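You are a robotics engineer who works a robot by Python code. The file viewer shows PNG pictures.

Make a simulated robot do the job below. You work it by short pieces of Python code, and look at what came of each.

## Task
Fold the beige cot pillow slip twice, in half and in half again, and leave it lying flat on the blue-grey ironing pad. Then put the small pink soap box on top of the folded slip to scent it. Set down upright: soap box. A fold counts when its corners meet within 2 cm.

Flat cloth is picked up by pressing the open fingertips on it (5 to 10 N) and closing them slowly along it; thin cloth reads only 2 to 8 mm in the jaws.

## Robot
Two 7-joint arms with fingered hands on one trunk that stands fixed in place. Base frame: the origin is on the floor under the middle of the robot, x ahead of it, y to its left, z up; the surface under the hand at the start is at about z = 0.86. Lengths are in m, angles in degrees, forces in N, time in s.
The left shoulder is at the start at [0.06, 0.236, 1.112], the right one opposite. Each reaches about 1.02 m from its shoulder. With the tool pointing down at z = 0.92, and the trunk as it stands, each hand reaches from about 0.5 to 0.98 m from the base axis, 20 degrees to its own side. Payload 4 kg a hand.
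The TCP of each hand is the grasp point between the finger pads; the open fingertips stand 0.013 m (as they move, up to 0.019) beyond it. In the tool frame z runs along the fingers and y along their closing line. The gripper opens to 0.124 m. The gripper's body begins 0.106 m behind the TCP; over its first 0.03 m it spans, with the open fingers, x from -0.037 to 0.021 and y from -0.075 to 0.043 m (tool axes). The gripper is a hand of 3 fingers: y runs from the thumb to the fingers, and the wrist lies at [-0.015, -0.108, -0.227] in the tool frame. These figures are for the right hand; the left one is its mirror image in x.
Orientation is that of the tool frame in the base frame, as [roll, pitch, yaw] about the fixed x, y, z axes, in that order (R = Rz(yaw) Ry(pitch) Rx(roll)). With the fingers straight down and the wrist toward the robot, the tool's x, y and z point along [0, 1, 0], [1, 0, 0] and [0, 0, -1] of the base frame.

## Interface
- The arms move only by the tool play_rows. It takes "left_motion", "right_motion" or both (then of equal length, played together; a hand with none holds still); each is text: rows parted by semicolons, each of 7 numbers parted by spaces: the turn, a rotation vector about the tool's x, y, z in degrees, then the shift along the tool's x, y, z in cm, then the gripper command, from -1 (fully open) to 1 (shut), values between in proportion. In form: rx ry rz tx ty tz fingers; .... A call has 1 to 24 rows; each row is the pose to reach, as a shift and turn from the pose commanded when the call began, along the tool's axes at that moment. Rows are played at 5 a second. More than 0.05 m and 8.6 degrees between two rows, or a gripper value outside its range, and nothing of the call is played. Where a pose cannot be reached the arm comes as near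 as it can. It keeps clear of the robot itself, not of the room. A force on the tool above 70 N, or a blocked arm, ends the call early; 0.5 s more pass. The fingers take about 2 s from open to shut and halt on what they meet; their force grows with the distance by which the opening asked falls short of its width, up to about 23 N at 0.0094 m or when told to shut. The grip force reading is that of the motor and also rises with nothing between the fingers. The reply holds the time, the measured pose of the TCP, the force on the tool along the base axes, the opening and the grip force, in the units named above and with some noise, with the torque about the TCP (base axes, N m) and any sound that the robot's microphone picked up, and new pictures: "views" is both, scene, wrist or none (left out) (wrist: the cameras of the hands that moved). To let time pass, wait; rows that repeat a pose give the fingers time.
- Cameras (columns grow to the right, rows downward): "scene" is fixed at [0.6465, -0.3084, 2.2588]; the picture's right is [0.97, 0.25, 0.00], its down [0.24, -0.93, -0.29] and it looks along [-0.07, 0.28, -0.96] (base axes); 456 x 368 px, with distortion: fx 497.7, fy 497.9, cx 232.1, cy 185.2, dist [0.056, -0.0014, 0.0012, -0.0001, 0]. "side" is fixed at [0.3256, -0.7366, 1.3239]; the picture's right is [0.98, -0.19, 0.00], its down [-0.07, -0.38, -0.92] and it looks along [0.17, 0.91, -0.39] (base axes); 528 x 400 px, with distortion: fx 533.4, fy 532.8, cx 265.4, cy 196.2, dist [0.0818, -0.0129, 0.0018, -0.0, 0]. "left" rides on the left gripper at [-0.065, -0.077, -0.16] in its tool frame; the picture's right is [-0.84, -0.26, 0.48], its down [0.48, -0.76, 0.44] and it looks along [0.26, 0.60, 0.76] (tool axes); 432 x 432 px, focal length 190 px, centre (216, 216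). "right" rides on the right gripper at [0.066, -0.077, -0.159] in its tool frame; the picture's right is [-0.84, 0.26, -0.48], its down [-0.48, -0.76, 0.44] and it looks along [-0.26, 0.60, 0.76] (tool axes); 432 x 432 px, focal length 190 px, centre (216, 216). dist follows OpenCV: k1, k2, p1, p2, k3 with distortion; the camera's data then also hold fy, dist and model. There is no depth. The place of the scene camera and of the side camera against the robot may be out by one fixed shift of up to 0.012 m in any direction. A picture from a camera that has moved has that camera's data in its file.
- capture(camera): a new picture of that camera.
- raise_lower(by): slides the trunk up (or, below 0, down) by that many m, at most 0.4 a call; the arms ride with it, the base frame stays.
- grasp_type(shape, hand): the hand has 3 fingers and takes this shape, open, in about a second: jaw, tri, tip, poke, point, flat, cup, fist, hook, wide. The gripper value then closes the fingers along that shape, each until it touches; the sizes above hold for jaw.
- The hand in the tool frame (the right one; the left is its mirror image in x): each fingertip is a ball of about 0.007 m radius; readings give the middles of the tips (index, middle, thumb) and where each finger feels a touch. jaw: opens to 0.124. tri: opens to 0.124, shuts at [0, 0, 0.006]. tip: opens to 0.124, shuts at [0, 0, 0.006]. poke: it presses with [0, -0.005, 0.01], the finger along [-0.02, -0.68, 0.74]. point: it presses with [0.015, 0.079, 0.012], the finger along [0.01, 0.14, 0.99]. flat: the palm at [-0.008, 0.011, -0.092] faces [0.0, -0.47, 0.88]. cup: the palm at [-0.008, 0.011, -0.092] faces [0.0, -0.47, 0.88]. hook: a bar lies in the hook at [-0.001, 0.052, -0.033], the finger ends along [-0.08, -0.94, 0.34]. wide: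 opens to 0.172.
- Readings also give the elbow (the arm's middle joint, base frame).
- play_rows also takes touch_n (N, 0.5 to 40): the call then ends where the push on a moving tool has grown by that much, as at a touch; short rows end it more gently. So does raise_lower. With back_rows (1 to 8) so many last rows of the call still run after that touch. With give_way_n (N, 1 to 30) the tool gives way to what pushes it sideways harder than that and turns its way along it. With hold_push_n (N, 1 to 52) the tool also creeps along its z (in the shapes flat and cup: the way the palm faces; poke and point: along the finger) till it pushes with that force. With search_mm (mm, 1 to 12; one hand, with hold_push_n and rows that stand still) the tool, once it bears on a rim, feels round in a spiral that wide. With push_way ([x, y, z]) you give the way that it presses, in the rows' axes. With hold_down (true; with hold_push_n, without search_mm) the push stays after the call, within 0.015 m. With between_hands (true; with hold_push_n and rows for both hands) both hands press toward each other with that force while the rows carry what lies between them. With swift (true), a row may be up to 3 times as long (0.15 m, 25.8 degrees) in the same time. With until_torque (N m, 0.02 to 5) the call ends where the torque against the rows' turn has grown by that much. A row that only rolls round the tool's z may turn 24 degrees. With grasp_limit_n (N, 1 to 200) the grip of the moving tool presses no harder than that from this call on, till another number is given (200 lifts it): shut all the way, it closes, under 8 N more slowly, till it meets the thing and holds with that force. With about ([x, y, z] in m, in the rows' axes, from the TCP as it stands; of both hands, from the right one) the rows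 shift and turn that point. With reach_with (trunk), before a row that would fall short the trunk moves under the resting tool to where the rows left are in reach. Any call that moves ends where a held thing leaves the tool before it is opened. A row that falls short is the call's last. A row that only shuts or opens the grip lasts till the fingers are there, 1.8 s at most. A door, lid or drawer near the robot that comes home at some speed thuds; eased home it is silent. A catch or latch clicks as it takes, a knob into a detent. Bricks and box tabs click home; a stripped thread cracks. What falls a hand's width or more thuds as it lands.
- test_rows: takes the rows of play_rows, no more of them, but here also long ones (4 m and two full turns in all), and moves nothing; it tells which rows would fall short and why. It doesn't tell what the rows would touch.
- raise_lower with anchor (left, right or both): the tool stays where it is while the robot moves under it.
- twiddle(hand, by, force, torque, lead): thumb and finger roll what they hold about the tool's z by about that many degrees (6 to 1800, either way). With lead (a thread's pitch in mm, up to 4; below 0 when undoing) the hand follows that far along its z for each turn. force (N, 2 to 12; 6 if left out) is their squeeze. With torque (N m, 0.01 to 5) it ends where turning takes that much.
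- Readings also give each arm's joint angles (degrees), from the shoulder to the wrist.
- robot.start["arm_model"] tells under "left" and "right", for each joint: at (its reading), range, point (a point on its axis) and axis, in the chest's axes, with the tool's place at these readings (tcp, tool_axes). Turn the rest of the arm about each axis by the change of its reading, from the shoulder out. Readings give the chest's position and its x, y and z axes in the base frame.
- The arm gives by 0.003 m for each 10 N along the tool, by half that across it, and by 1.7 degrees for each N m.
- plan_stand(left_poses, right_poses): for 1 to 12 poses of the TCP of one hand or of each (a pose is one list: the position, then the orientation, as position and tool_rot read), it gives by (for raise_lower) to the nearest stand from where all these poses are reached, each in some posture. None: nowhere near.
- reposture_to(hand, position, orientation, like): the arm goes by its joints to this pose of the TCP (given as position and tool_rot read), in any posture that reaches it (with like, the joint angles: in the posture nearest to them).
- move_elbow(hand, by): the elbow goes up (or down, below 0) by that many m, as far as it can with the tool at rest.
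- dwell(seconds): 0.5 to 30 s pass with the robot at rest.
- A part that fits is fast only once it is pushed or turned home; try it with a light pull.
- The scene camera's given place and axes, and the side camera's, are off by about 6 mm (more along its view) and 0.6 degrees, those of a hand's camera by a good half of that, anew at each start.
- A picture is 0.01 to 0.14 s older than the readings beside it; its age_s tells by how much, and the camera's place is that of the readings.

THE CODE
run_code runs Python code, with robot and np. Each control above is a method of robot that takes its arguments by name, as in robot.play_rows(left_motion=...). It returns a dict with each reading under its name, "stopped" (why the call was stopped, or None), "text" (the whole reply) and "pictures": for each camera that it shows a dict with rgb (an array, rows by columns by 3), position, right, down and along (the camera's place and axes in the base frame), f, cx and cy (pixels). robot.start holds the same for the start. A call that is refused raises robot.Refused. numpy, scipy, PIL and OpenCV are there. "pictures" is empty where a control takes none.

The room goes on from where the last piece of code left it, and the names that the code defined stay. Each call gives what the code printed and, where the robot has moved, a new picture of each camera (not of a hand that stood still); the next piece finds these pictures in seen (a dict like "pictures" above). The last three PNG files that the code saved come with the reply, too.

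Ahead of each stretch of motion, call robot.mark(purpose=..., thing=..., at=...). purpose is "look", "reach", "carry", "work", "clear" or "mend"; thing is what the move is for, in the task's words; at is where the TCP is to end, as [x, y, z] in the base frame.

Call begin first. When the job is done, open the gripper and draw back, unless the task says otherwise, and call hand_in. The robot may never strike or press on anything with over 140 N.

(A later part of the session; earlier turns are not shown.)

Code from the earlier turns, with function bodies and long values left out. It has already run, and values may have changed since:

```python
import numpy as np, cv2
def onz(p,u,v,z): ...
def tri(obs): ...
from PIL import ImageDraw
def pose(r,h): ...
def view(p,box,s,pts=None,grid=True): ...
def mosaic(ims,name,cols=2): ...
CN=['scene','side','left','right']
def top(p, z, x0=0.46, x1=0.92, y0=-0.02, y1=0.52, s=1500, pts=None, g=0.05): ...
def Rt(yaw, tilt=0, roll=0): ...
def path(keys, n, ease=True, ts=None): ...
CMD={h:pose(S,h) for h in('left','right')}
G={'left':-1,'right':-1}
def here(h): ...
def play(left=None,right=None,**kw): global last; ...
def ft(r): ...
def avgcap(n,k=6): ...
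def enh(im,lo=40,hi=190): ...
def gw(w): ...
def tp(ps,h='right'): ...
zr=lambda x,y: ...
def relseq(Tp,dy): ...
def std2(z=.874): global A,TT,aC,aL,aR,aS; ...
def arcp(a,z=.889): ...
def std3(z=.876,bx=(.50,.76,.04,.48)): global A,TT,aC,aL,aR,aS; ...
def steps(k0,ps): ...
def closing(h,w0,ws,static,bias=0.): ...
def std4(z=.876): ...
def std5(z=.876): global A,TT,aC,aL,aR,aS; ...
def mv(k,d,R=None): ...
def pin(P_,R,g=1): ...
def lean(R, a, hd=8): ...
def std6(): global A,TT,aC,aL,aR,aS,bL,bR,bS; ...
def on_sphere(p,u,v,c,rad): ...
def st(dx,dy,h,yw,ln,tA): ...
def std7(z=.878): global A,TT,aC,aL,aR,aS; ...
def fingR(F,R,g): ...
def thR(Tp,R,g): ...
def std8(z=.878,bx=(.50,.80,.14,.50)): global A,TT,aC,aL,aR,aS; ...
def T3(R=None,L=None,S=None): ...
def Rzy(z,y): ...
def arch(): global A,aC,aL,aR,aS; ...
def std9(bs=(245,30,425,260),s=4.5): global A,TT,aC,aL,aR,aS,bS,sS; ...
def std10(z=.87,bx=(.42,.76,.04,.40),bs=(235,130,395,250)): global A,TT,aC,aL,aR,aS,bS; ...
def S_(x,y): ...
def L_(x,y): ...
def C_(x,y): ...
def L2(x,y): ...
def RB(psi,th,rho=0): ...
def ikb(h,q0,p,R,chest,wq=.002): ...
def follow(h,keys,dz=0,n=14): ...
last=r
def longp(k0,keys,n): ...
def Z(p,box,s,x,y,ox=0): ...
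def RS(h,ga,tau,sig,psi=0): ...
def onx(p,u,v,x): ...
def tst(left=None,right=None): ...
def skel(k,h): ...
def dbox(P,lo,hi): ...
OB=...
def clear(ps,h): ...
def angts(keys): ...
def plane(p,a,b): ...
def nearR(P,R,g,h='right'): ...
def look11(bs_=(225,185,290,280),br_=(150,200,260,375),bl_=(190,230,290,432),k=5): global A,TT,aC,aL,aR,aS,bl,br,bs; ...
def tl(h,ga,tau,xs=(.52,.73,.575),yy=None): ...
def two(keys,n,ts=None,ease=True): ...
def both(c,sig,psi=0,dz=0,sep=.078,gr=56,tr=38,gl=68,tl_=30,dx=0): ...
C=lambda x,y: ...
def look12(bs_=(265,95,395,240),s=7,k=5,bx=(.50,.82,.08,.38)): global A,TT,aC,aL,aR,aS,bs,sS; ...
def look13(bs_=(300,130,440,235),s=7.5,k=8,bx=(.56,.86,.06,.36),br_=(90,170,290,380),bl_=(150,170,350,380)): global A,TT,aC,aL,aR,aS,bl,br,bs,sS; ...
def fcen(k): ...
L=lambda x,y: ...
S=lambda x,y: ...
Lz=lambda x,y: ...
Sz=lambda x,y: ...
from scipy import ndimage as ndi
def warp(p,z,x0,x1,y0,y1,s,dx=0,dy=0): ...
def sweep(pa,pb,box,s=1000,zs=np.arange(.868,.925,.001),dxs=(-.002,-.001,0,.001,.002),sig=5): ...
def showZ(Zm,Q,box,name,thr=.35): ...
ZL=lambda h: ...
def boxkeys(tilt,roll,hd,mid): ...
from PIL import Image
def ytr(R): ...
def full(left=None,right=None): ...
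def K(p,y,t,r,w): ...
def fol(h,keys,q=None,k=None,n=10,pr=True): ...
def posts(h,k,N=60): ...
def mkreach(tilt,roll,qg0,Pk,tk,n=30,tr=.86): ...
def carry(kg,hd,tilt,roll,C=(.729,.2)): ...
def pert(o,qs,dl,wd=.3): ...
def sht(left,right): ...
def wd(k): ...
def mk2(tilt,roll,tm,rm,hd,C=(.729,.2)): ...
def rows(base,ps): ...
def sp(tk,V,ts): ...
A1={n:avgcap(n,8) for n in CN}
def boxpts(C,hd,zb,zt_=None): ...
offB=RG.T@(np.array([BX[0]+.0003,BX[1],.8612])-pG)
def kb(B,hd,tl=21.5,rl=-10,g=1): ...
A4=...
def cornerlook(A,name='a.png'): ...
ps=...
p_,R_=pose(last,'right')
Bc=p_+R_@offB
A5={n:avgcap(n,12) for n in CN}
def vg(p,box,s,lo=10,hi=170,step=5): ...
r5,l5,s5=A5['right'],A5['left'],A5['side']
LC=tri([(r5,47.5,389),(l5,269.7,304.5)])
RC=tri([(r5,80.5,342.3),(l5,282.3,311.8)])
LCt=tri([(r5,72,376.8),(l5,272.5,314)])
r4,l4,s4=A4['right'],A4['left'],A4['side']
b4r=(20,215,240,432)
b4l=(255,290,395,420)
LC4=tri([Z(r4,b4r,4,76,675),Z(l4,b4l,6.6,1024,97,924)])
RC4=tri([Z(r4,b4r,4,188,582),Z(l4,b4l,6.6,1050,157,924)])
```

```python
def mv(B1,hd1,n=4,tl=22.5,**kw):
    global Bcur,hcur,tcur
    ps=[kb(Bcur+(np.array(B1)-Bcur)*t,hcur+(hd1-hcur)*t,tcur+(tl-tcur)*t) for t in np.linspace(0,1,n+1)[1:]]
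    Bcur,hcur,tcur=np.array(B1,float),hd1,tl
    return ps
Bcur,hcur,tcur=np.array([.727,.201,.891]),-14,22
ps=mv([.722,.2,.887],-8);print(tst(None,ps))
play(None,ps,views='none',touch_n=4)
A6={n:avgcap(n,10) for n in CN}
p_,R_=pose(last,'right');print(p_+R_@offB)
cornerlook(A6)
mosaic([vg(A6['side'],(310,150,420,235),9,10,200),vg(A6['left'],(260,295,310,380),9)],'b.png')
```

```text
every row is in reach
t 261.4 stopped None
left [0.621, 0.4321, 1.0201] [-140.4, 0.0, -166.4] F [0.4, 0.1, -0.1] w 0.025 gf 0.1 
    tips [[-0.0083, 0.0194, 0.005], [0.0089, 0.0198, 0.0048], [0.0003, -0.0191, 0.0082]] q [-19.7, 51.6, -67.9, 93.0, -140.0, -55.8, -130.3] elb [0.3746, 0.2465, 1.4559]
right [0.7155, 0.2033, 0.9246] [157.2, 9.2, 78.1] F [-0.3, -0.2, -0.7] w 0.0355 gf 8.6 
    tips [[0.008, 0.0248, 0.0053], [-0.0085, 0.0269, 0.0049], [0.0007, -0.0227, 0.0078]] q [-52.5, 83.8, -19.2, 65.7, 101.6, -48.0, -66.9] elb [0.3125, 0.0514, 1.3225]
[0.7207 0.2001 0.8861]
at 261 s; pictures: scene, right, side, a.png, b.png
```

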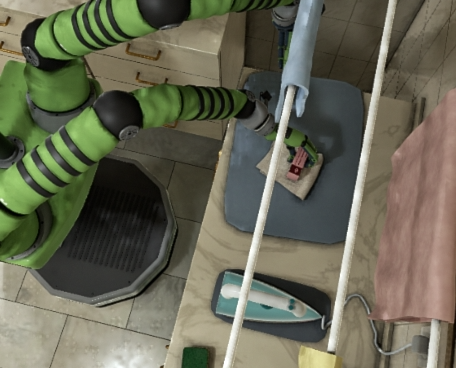

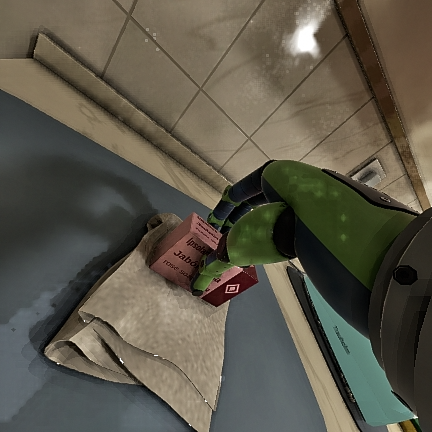

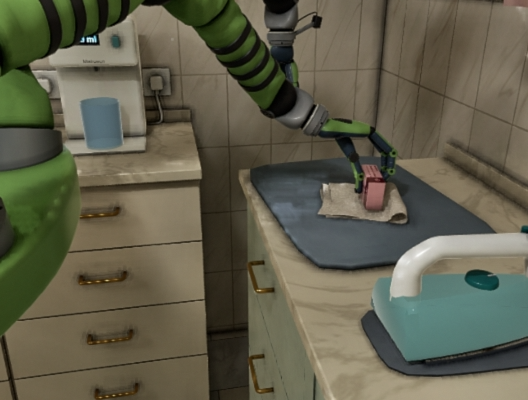

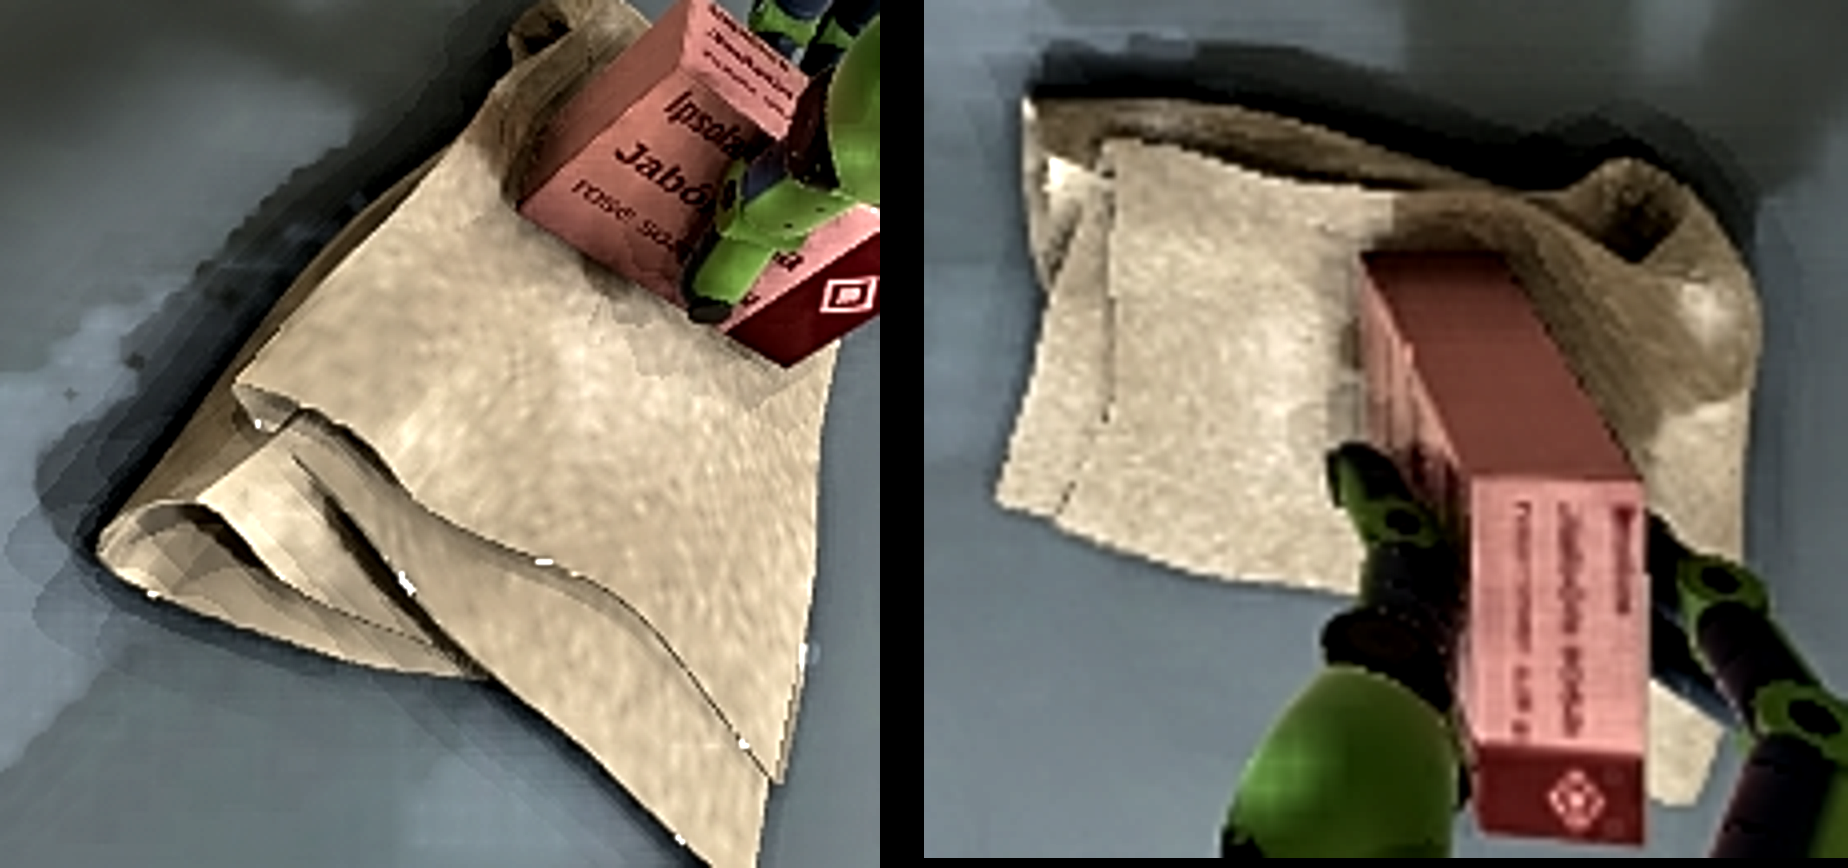

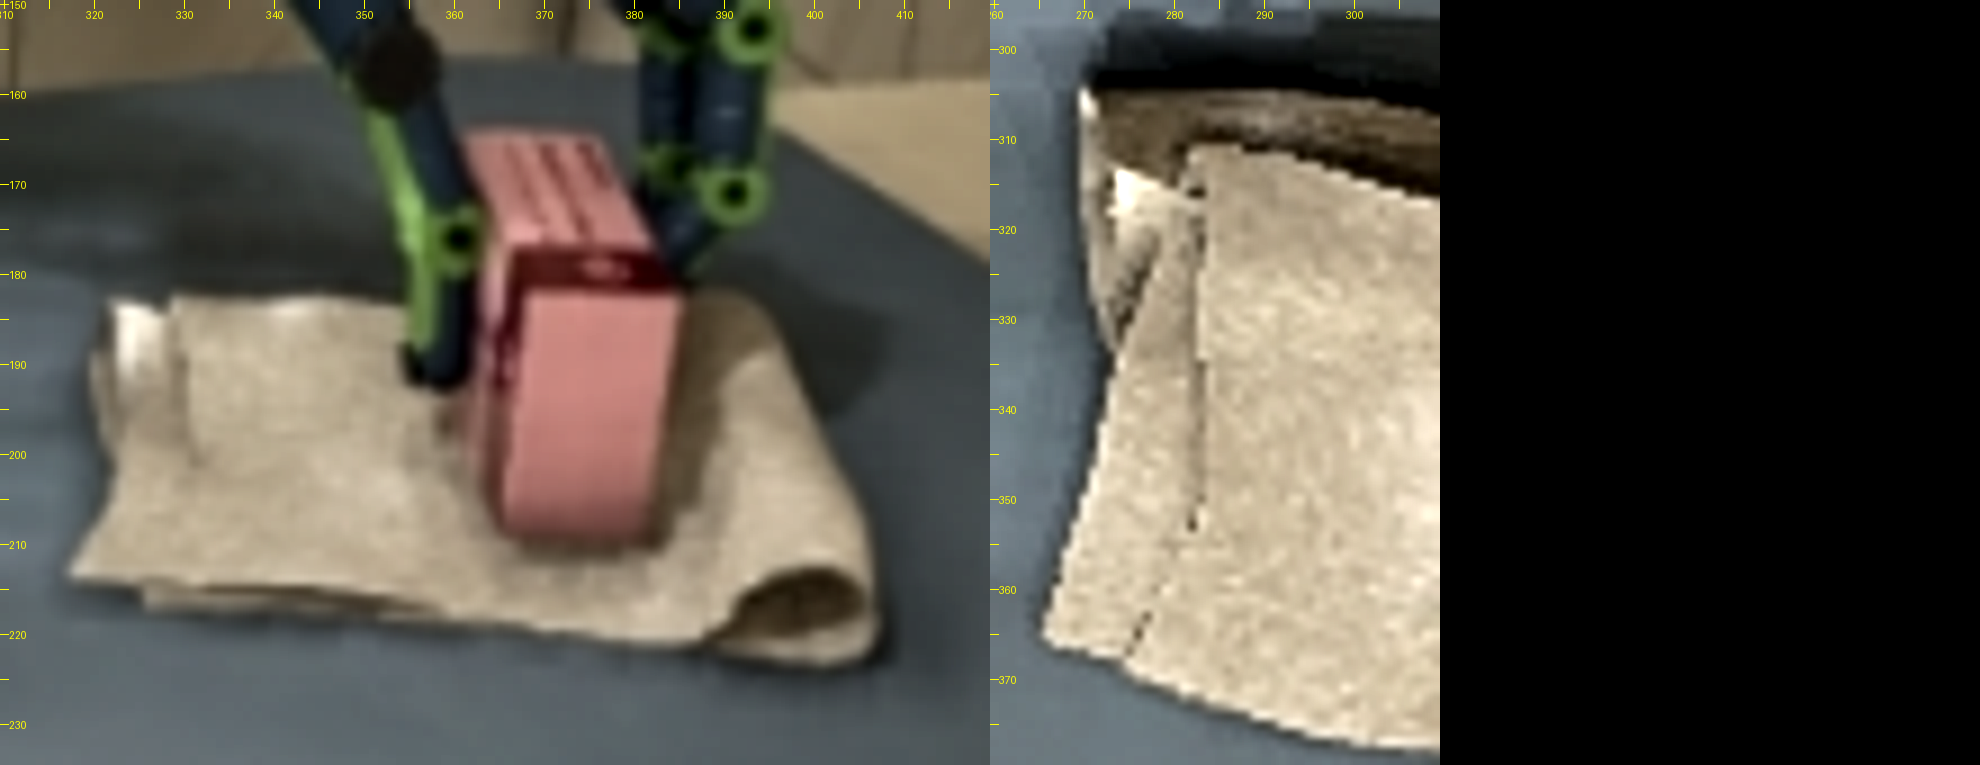

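```python
A6={n:avgcap(n,16) for n in CN}
def hpf(p,box,s):
    a=np.asarray(Image.fromarray(p['rgb']).crop(box).resize(((box[2]-box[0])*s,(box[3]-box[1])*s),Image.BICUBIC),float).mean(2)
    a=np.log(np.maximum(a,5));return np.clip(ndi.gaussian_filter(a,.6*s)-ndi.gaussian_filter(a,2.5*s),-.03,.03)
def flow(pa,pb,box,pts,s=4,w=7,m=9):
    a,b=hpf(pa,box,s).astype('float32'),hpf(pb,box,s).astype('float32');o=[]
    for u,v in pts:
        x,y=int((u-box[0])*s),int((v-box[1])*s)
        T=a[y-w*s:y+w*s,x-w*s:x+w*s];I=b[y-(w+m)*s:y+(w+m)*s,x-(w+m)*s:x+(w+m)*s]
        r=cv2.matchTemplate(I,T,cv2.TM_CCOEFF_NORMED);_,q,_,l=cv2.minMaxLoc(r)
        o.append((u,v,(l[0]/s-m),(l[1]/s-m),round(q,2)))
    return o
bx_=(230,270,420,432)
P_=[(u,v) for v in(325,340,355,366) for u in(292,303,312)]+[(368,345),(372,365)]
for nm,(a,b) in(('4-5',(A4,A5)),('5-6',(A5,A6))):
    print(nm)
    for r in flow(a['left'],b['left'],bx_,P_):print('  ',r)
ims=[Image.fromarray(((hpf(A['left'],(260,295,390,400),5)+.03)/.06*255).astype('uint8')).convert('RGB') for A in(A4,A5,A6)]
mosaic(ims,'a.png')
mosaic([enh(top(A6['scene'],.876,.585,.64,.135,.2,12000,None,.01),10,220),enh(top(A1['scene'],.876,.585,.64,.135,.2,12000,None,.01),10,220)],'b.png')
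print(A6['right']['position'],A6['left']['position'])
```

```text
4-5
   (292, 325, 3.75, -5.0, 0.47)
   (303, 325, 7.0, -5.0, 0.64)
   (312, 325, -5.5, -9.0, 0.52)
   (292, 340, 3.0, -1.5, 0.6)
   (303, 340, -7.75, -7.75, 0.31)
   (312, 340, -8.5, -9.0, 0.31)
   (292, 355, 1.5, -2.5, 0.58)
   (303, 355, 1.5, -1.75, 0.4)
   (312, 355, -1.5, -8.75, 0.31)
   (292, 366, 7.75, 1.0, 0.33)
   (303, 366, 0.5, -2.75, 0.49)
   (312, 366, 0.25, -2.25, 0.51)
   (368, 345, 0.5, -9.0, 0.35)
   (372, 365, 3.0, -6.0, 0.65)
5-6
   (292, 325, -0.25, -1.25, 0.92)
   (303, 325, -0.5, -1.5, 0.93)
   (312, 325, -0.5, -1.75, 0.68)
   (292, 340, -0.25, -0.25, 0.89)
   (303, 340, -0.5, -0.75, 0.62)
   (312, 340, -4.0, 1.5, 0.35)
   (292, 355, -0.25, 0.0, 0.96)
   (303, 355, -0.25, 0.0, 0.75)
   (312, 355, -7.25, 2.25, 0.36)
   (292, 366, -0.25, 0.0, 0.97)
   (303, 366, -0.25, 0.0, 0.9)
   (312, 366, -0.25, 0.25, 0.41)
   (368, 345, -9.0, -1.75, 0.31)
   (372, 365, -9.0, -3.0, 0.59)
[0.6011 0.3137 1.0305] [0.6722 0.4889 1.1919]
at 261 s; pictures: a.png, b.png
```

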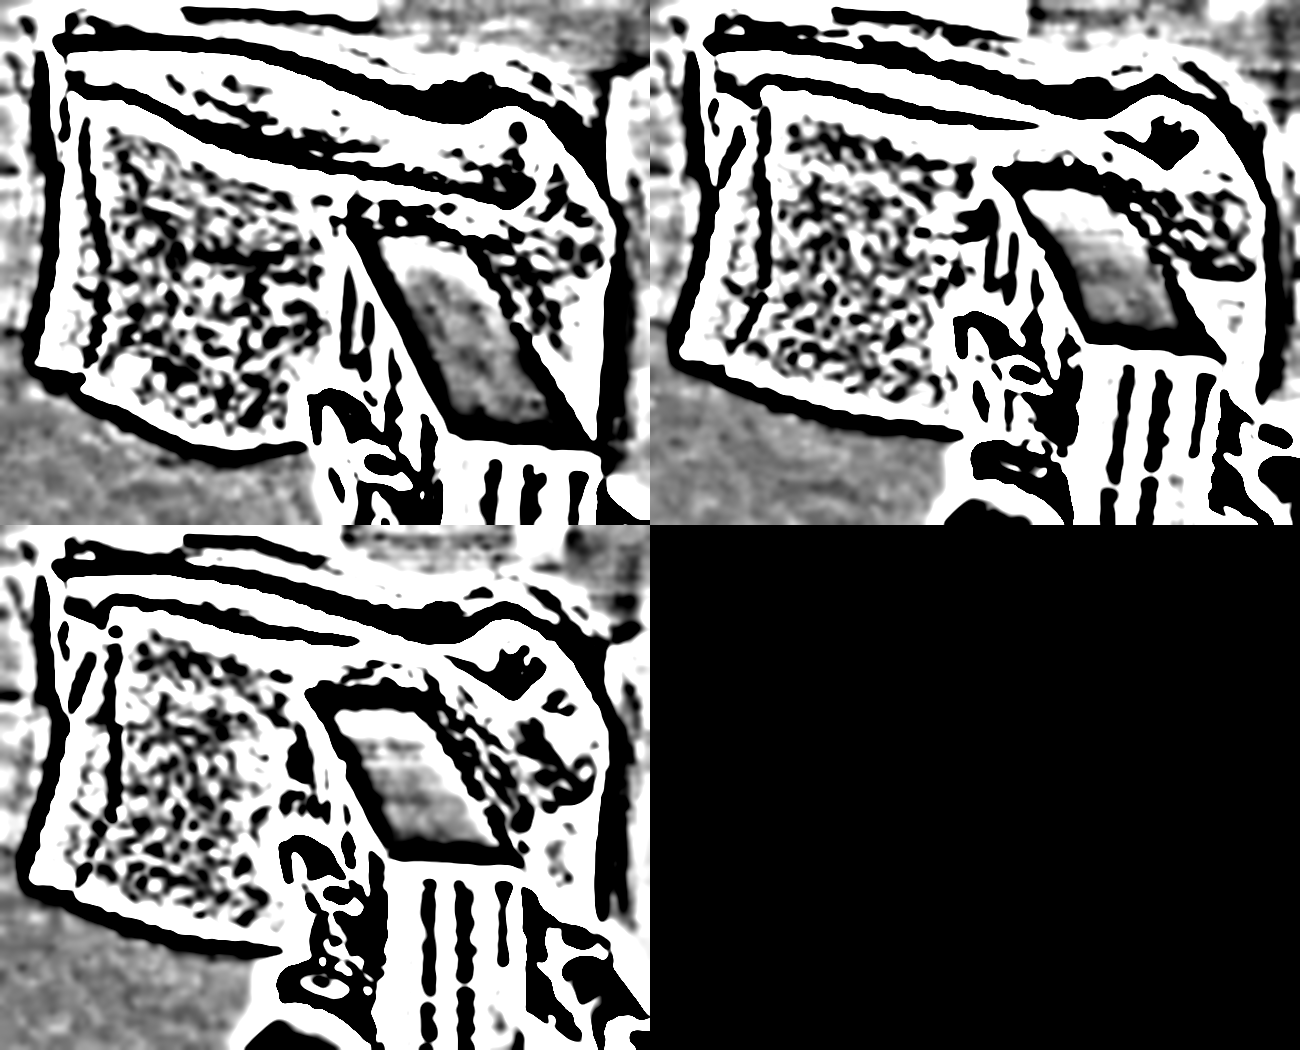

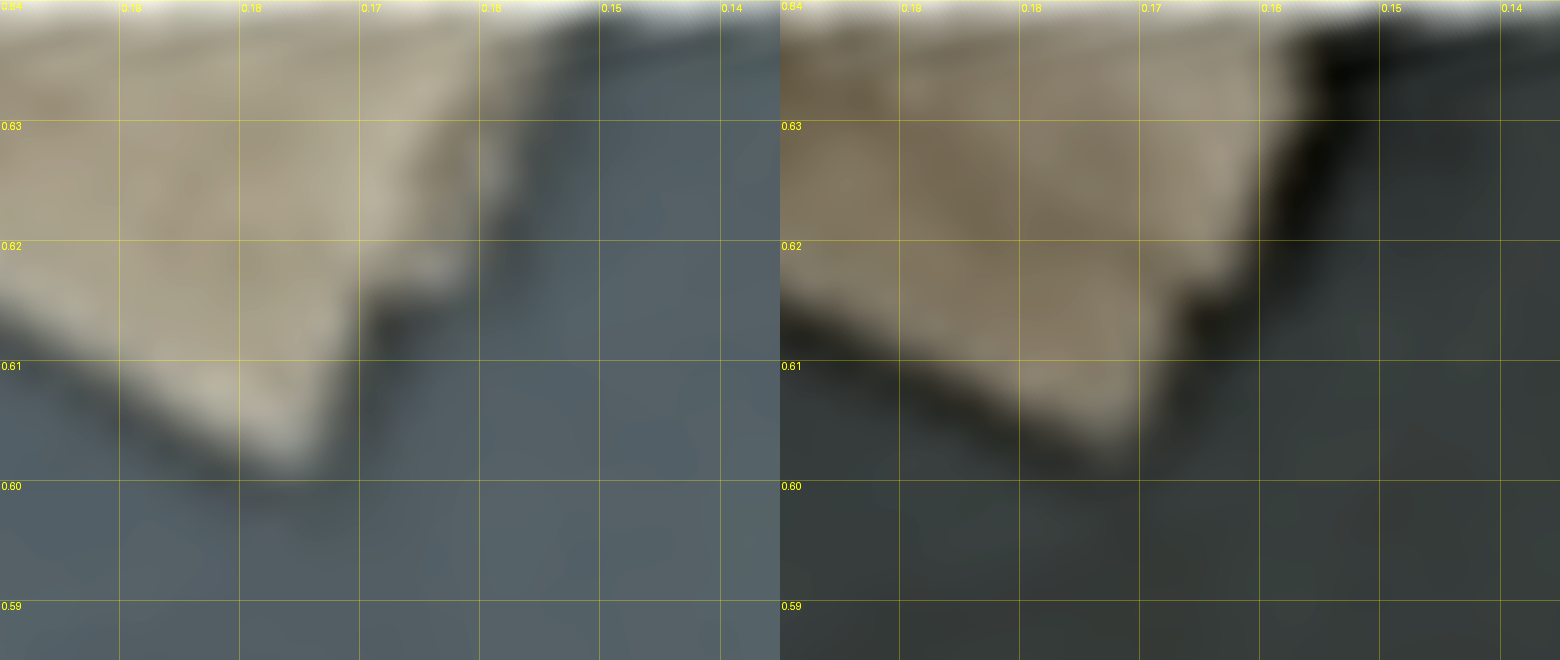

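```python
print(ytr(CMD['left'][1]))
gl=G['left']
def mind(kl,kr):
    P,ra=skel(kl,'left');Q_,rb=skel(kr,'right')
    def dens(P,r,segs):
        o=[];rr=[]
        for i,j in segs:
            for t in np.linspace(0,1,7):o.append(P[i]+(P[j]-P[i])*t);rr.append(r[i]+(r[j]-r[i])*t)
        o.append(P[11]);rr.append(.022)
        return np.array(o),np.array(rr)
    sg=[(0,1),(1,2),(2,3),(4,5),(5,6),(6,7),(8,9),(9,10),(3,12),(7,12),(10,12)]
    P,ra=dens(P,ra,sg);Q_,rb=dens(Q_,rb,sg)
    return round(float((np.linalg.norm(P[:,None]-Q_[None],axis=2)-ra[:,None]-rb[None]).min()),3)
for yaw,tl,rl in((76,-38,0),(76,-38,10),(76,-38,-10),(85,-38,10),(85,-38,-10),(70,-38,0)):
    R=Rt(yaw,tl,rl);k1=fingR([.674,.275,.912],R,gl);k2=fingR([.674,.275,.881],R,gl);k3=fingR([.665,.27,.881],R,gl)
    ps=path([here('left'),fingR([.672,.34,.96],Rt((yaw+104)/2-8,tl,rl*.7),gl),k1],8)
    print(yaw,tl,rl,min(mind(k,here('right')) for k in ps+[k2,k3]),tp(k2,'left').round(3).tolist(),skel(k2,'left')[0][12].round(2),sht(ps+[k2,k3],None))
```

```text
[104. -40.   0.]
76 -38 0 -0.01 [[0.682, 0.273, 0.881], [0.665, 0.277, 0.881], [0.666, 0.243, 0.904]] [0.67 0.32 1.14] OK
76 -38 10 -0.008 [[0.681, 0.272, 0.88], [0.666, 0.278, 0.882], [0.666, 0.243, 0.904]] [0.71 0.31 1.14] OK
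76 -38 -10 -0.018 [[0.682, 0.274, 0.882], [0.665, 0.276, 0.88], [0.666, 0.243, 0.904]] [0.63 0.33 1.14] OK
85 -38 10 -0.007 [[0.682, 0.273, 0.88], [0.665, 0.277, 0.882], [0.671, 0.242, 0.904]] [0.7  0.31 1.14] OK
85 -38 -10 -0.028 [[0.682, 0.275, 0.882], [0.665, 0.275, 0.88], [0.672, 0.242, 0.904]] [0.62 0.32 1.14] OK
70 -38 0 -0.009 [[0.682, 0.272, 0.881], [0.666, 0.278, 0.881], [0.663, 0.244, 0.904]] [0.67 0.32 1.14] OK
at 261 s; pictures: scene, side
```

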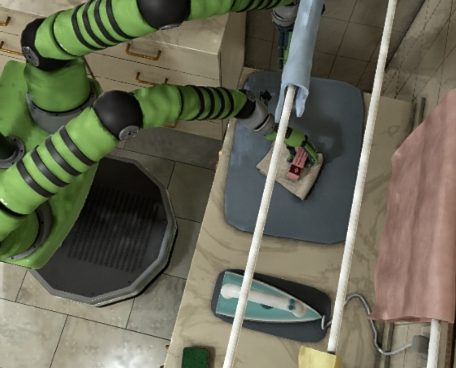

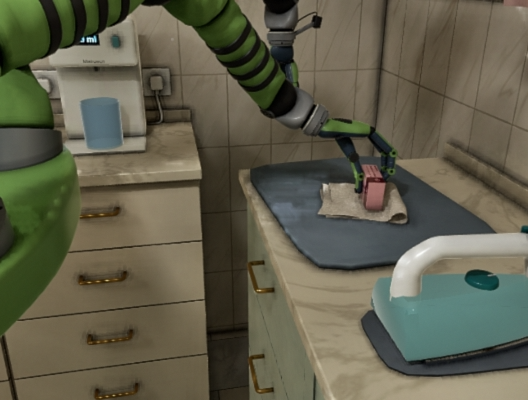

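```python
ps=mv([.7185,.2,.8745],-8,n=5,tl=23.5)
play(None,ps,views='none',touch_n=2.5)
A7={n:avgcap(n,10) for n in CN}
p_,R_=pose(last,'right');print(p_+R_@offB,last.get('right_touch'))
cornerlook(A7)
mosaic([vg(A7['side'],(310,150,420,235),9,10,200),vg(A7['left'],(260,295,310,380),9)],'b.png')
```

```text
t 263.1 stopped stopped in row 5 (right hand): the force on the tool changed by as much as was asked; the commanded pose now lies on the row's line, as far along as the tool got
left [0.6209, 0.4321, 1.0201] [-140.4, 0.0, -166.4] F [0.9, 0.1, -0.3] w 0.025 gf 0.0 
    tips [[-0.0083, 0.0194, 0.005], [0.0089, 0.0198, 0.0048], [0.0003, -0.0191, 0.0082]] q [-19.7, 51.6, -67.9, 93.0, -140.0, -55.8, -130.3] elb [0.3746, 0.2465, 1.4559]
right [0.713, 0.2027, 0.9157] [156.4, 8.8, 78.1] F [0.0, 0.2, 0.8] w 0.0353 gf 8.8 
    tips [[0.008, 0.0248, 0.0053], [-0.0085, 0.0269, 0.0049], [0.0007, -0.0227, 0.0078]] q [-53.0, 84.7, -19.8, 66.3, 100.4, -47.9, -64.2] elb [0.3096, 0.0543, 1.3189]
[0.7188 0.1997 0.8773] [[0.0085, 0.0208, 0.0034], [-0.0092, 0.0229, 0.0036], [0.0035, -0.0059, -0.0147]]
at 263 s; pictures: scene, right, side, a.png, b.png
```

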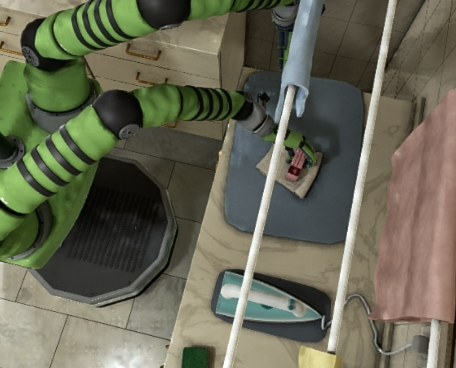

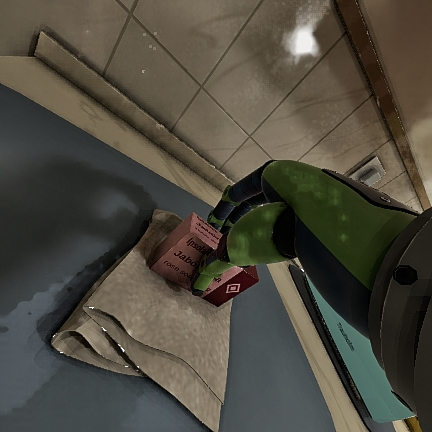

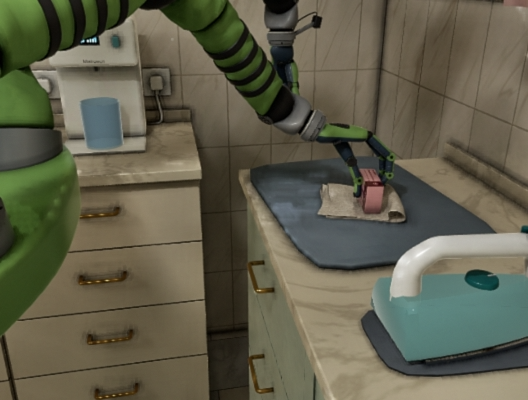

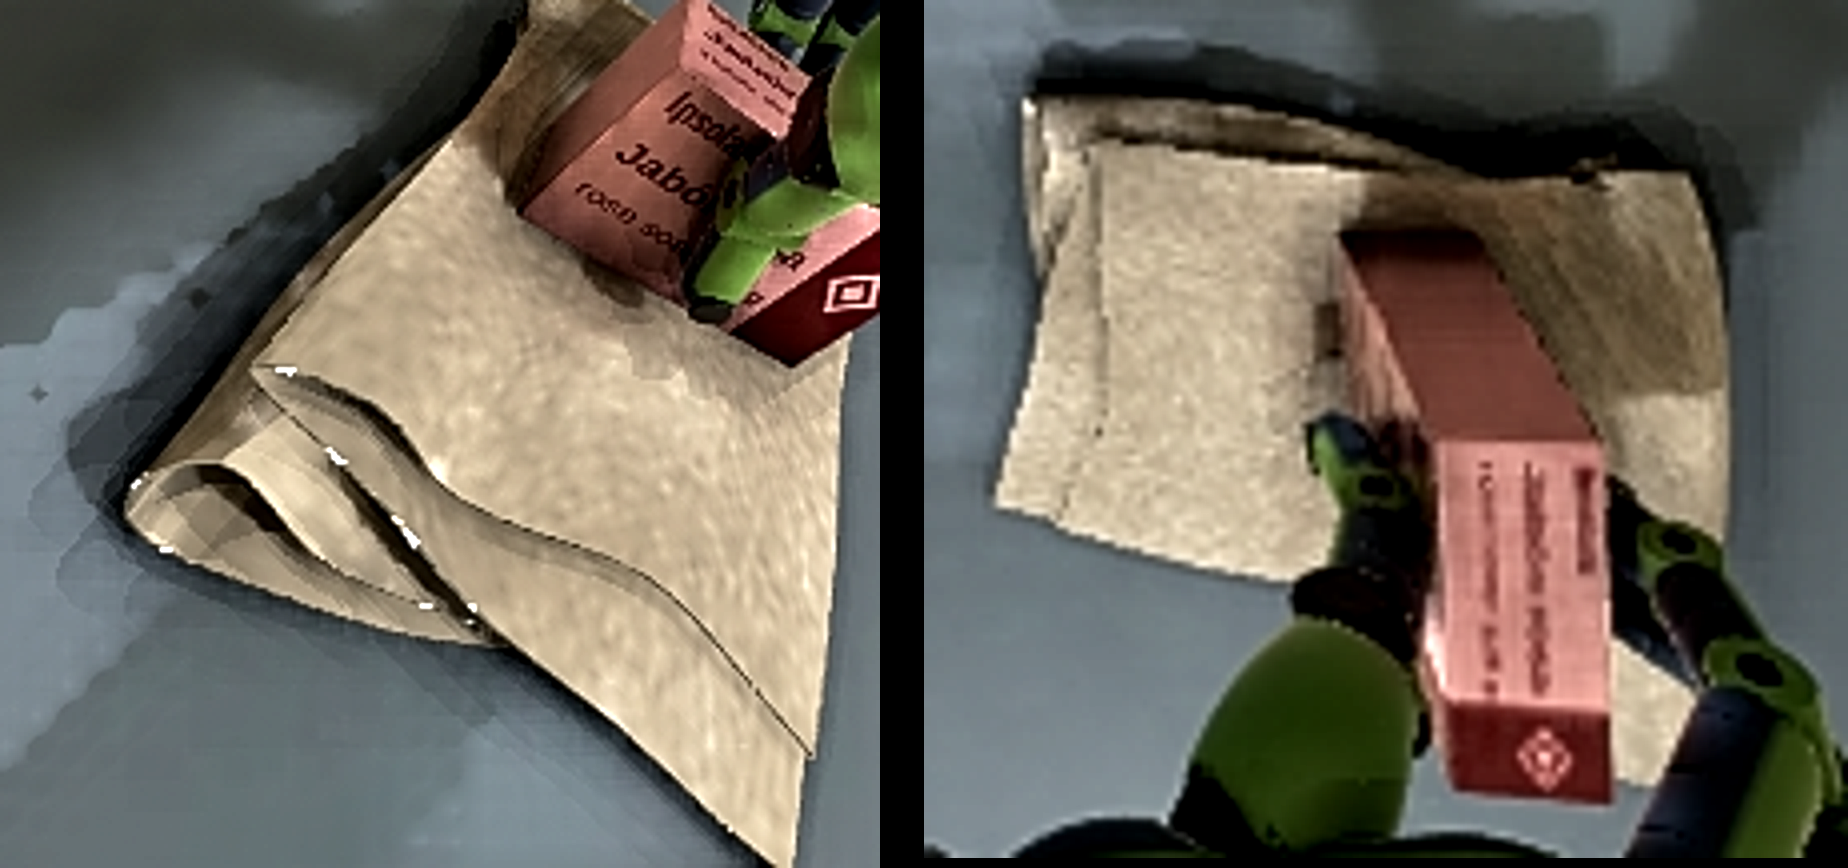

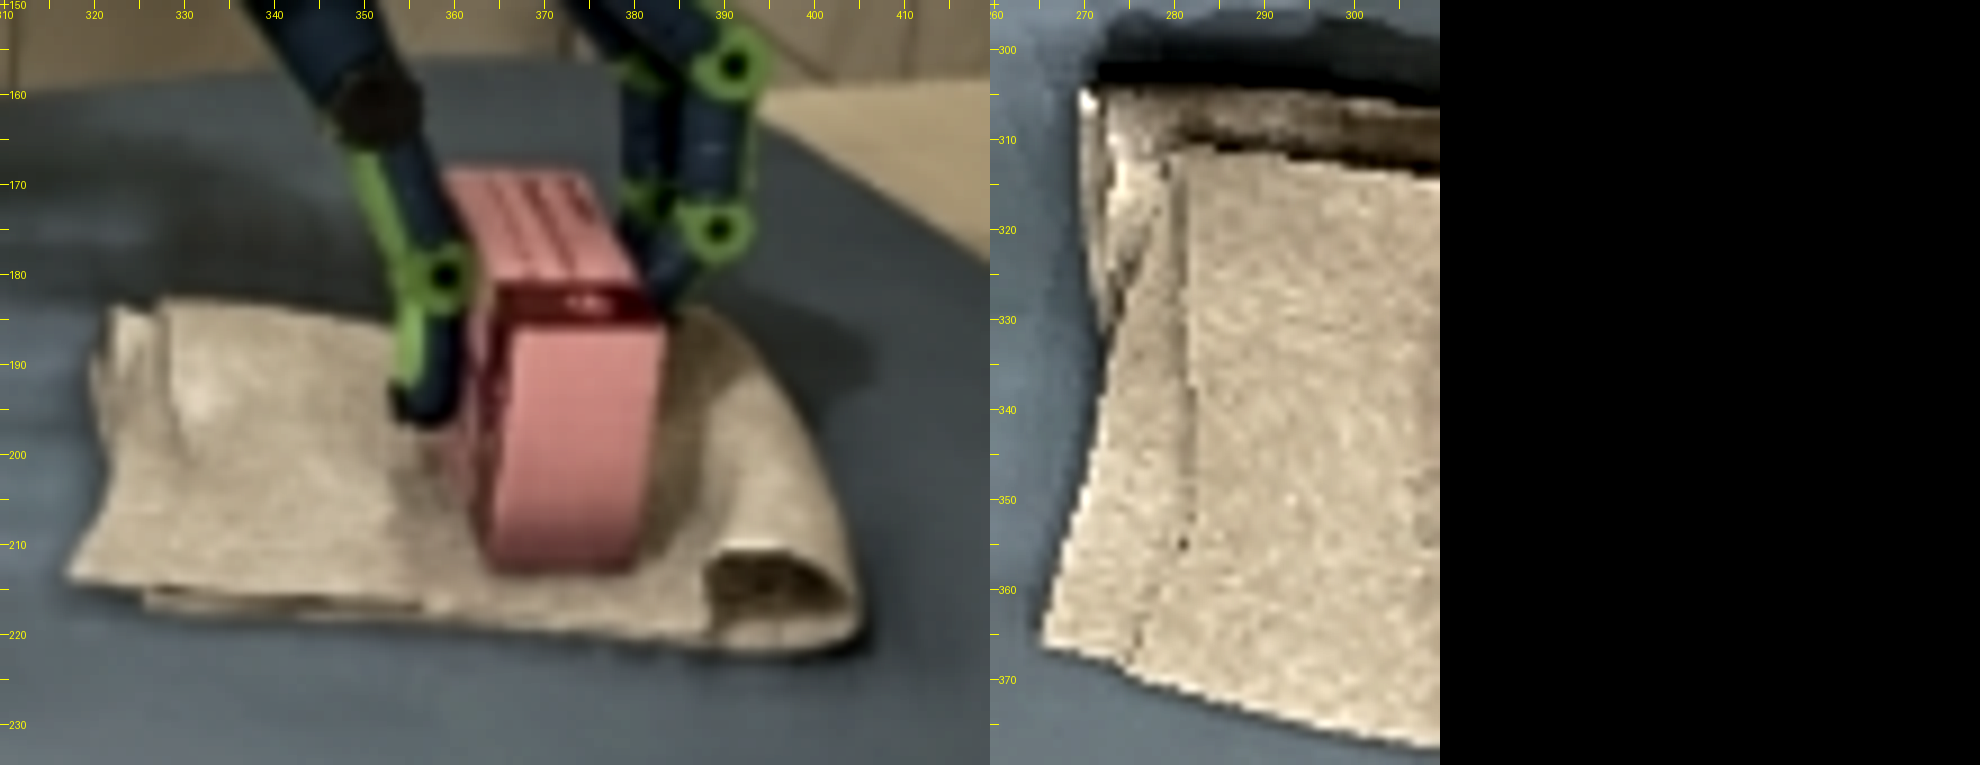

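```python
A7={n:avgcap(n,16) for n in CN}
r7,l7,s7=A7['right'],A7['left'],A7['side']
for zN,zF in((.872,.876),(.872,.874),(.872,.878)):
    NL=onz(r4,202.3,406.6,zN);FR4=onz(r4,198.2,427.9,zF);NR4=onz(r4,206.4,404,zF+.003)
    d=onz(l7,265.2,365.9,zF)-onz(l4,266.3,367.4,zF)
    print(zF,'NL',NL.round(4),'FR4',FR4.round(4),'NR4',NR4.round(4),'d',d.round(4),'NL-FR now',(FR4+d-NL).round(4),np.linalg.norm(FR4+d-NL).round(4))
mosaic([vg(s7,(312,204,336,224),36,10,200,1),vg(l7,(260,355,284,375),36,10,170,1)],'a.png')
mosaic([vg(r7,(190,385,235,432),16),enh(top(A7['scene'],.874,.585,.64,.135,.2,12000,None,.005),10,220)],'b.png')
print(onz(r7,198,427,.876))
```

```text
0.876 NL [0.6169 0.1655 0.872 ] FR4 [0.6049 0.1752 0.876 ] NR4 [0.6178 0.1664 0.879 ] d [-0.0012  0.0032  0.    ] NL-FR now [-0.0131  0.0129  0.004 ] 0.0188
0.874 NL [0.6169 0.1655 0.872 ] FR4 [0.6048 0.1736 0.874 ] NR4 [0.6179 0.1647 0.877 ] d [-0.0012  0.0032  0.    ] NL-FR now [-0.0133  0.0113  0.002 ] 0.0175
0.878 NL [0.6169 0.1655 0.872 ] FR4 [0.605  0.1768 0.878 ] NR4 [0.6178 0.1682 0.881 ] d [-0.0012  0.0031  0.    ] NL-FR now [-0.013   0.0145  0.006 ] 0.0204
[0.605  0.1945 0.876 ]
at 263 s; pictures: a.png, b.png
```

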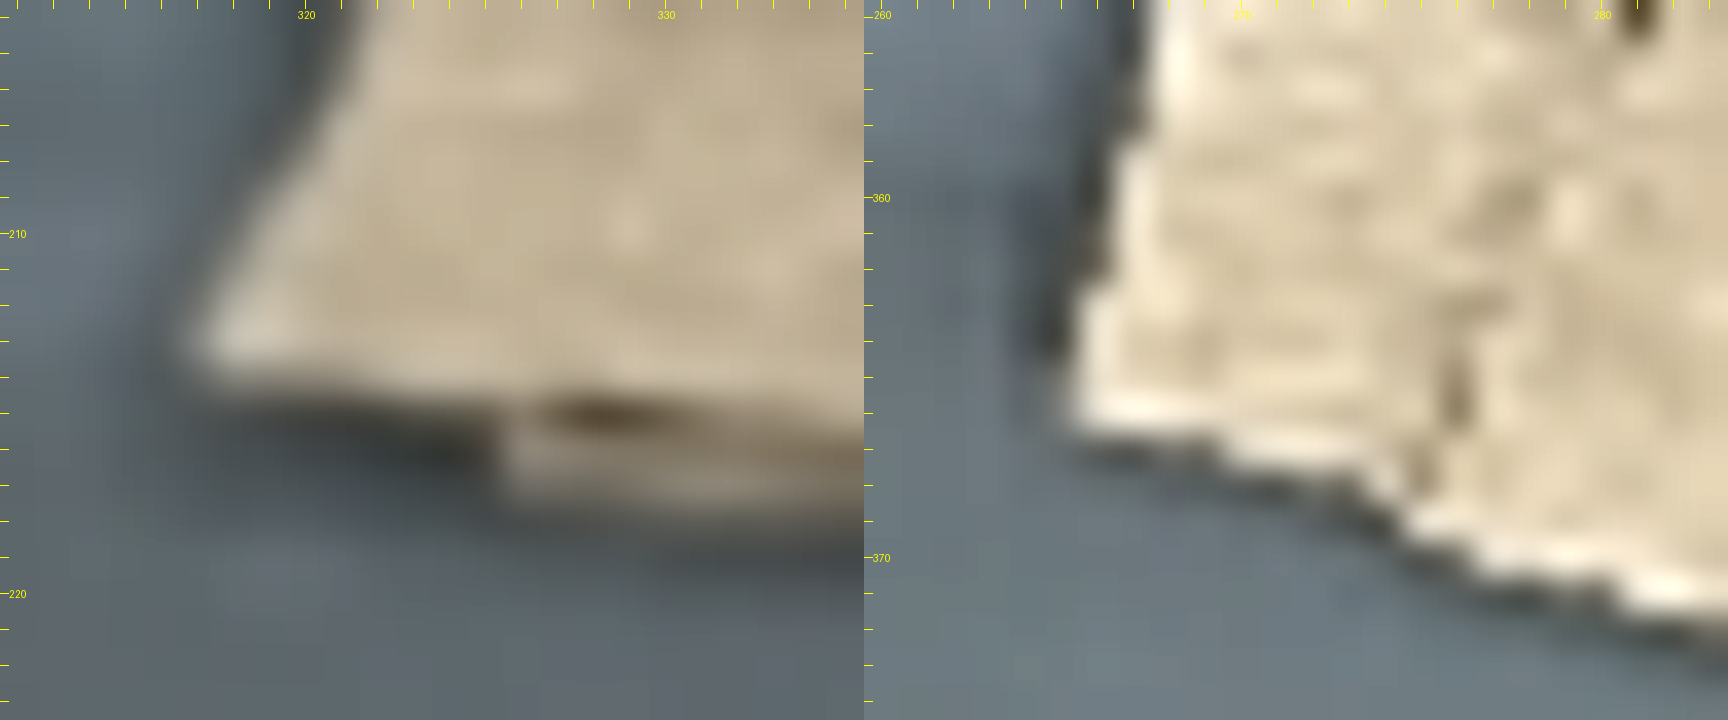

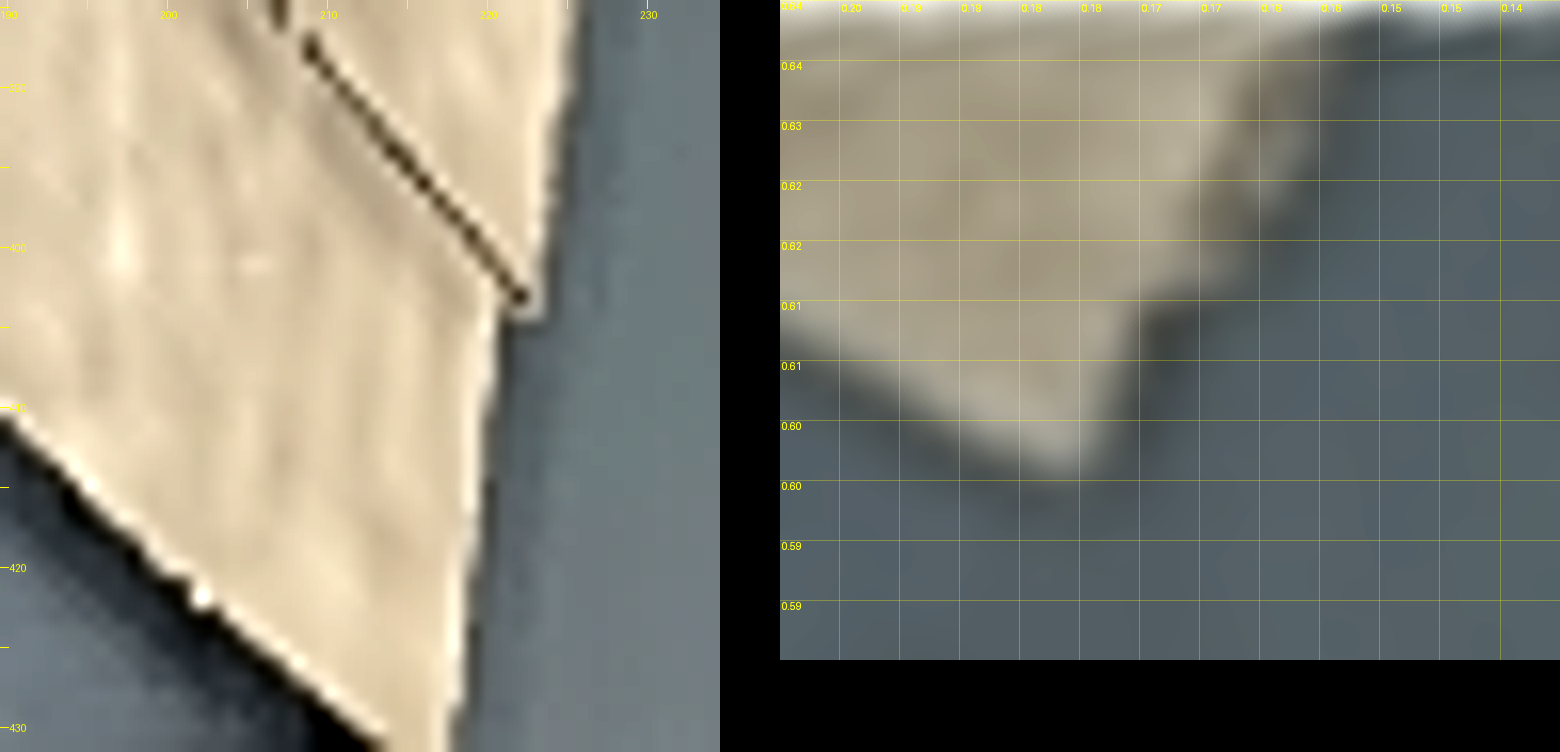

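```python
p0,R0_=CMD['right']
Rq=Rt(-8,23.5,-10)
kh=thR([.6095,.1805,.897],Rq,gw(.054))
ps=[(p0,R0_,gw(.054)),(p0,R0_,gw(.066))]
k1=(p0,R0_,gw(.066))
ps+=path([k1,(p0+[0,0,.022],Rq,gw(.068)),(p0+[-.012,-.002,.04],Rq,gw(.068)),(np.array([.652,.186,.953]),Rq,gw(.06)),(kh[0]+[.002,0,.014],Rq,gw(.055)),kh],11)
OB['box']=([.70,.155,.87],[.738,.246,.937]);OB['cloth']=([.6,.1,.87],[.78,.3,.88])
print(clear(ps[2:],'right'),steps(here('right'),ps))
print([round(float((dbox(P,*OB['box'])-r_).min()),3) for P,r_ in(skel(k,'right') for k in ps)])
t=tst(None,ps);print(t)
if 'every row' in t:
    robot.mark(purpose='clear',thing='soap box',at=[float(v) for v in ps[6][0].round(3)])
    play(None,ps[:7],views='none')
    A8={n:avgcap(n,8) for n in CN}
    cornerlook(A8);vg(A8['side'],(310,140,420,235),9,10,200).save('b.png')
    psrest=ps[7:]
```

```text
{'slab': (0.029, 10), 'front': (0.05, 10), 'handle': (0.179, 10), 'pad': (0.018, 10), 'cloth': (0.01, 10), 'box': (-0.002, 0), 'iron': (0.268, 9)} (np.float64(0.0193), np.float64(0.2))
[-0.007, -0.002, -0.002, 0.002, 0.01, 0.019, 0.019, 0.017, 0.021, 0.025, 0.028, 0.028, 0.028]
every row is in reach
t 265.8 stopped None
left [0.6209, 0.4321, 1.0202] [-140.3, 0.0, -166.3] F [0.0, -0.9, 0.0] w 0.025 gf 0.0 
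    tips [[-0.0083, 0.0194, 0.005], [0.0089, 0.0198, 0.0048], [0.0003, -0.0191, 0.0082]] q [-19.7, 51.6, -67.9, 93.0, -140.0, -55.8, -130.3] elb [0.3746, 0.2465, 1.4559]
right [0.6843, 0.1977, 0.9551] [156.2, 9.4, 78.0] F [0.3, 0.5, 0.3] w 0.0503 gf 0.0 
    tips [[0.008, 0.0318, 0.0051], [-0.0091, 0.0323, 0.0045], [0.0003, -0.0334, 0.0071]] q [-56.2, 78.1, -19.3, 75.2, 99.1, -49.1, -62.2] elb [0.2902, 0.0528, 1.3631]
at 266 s; pictures: scene, right, side, a.png, b.png
```

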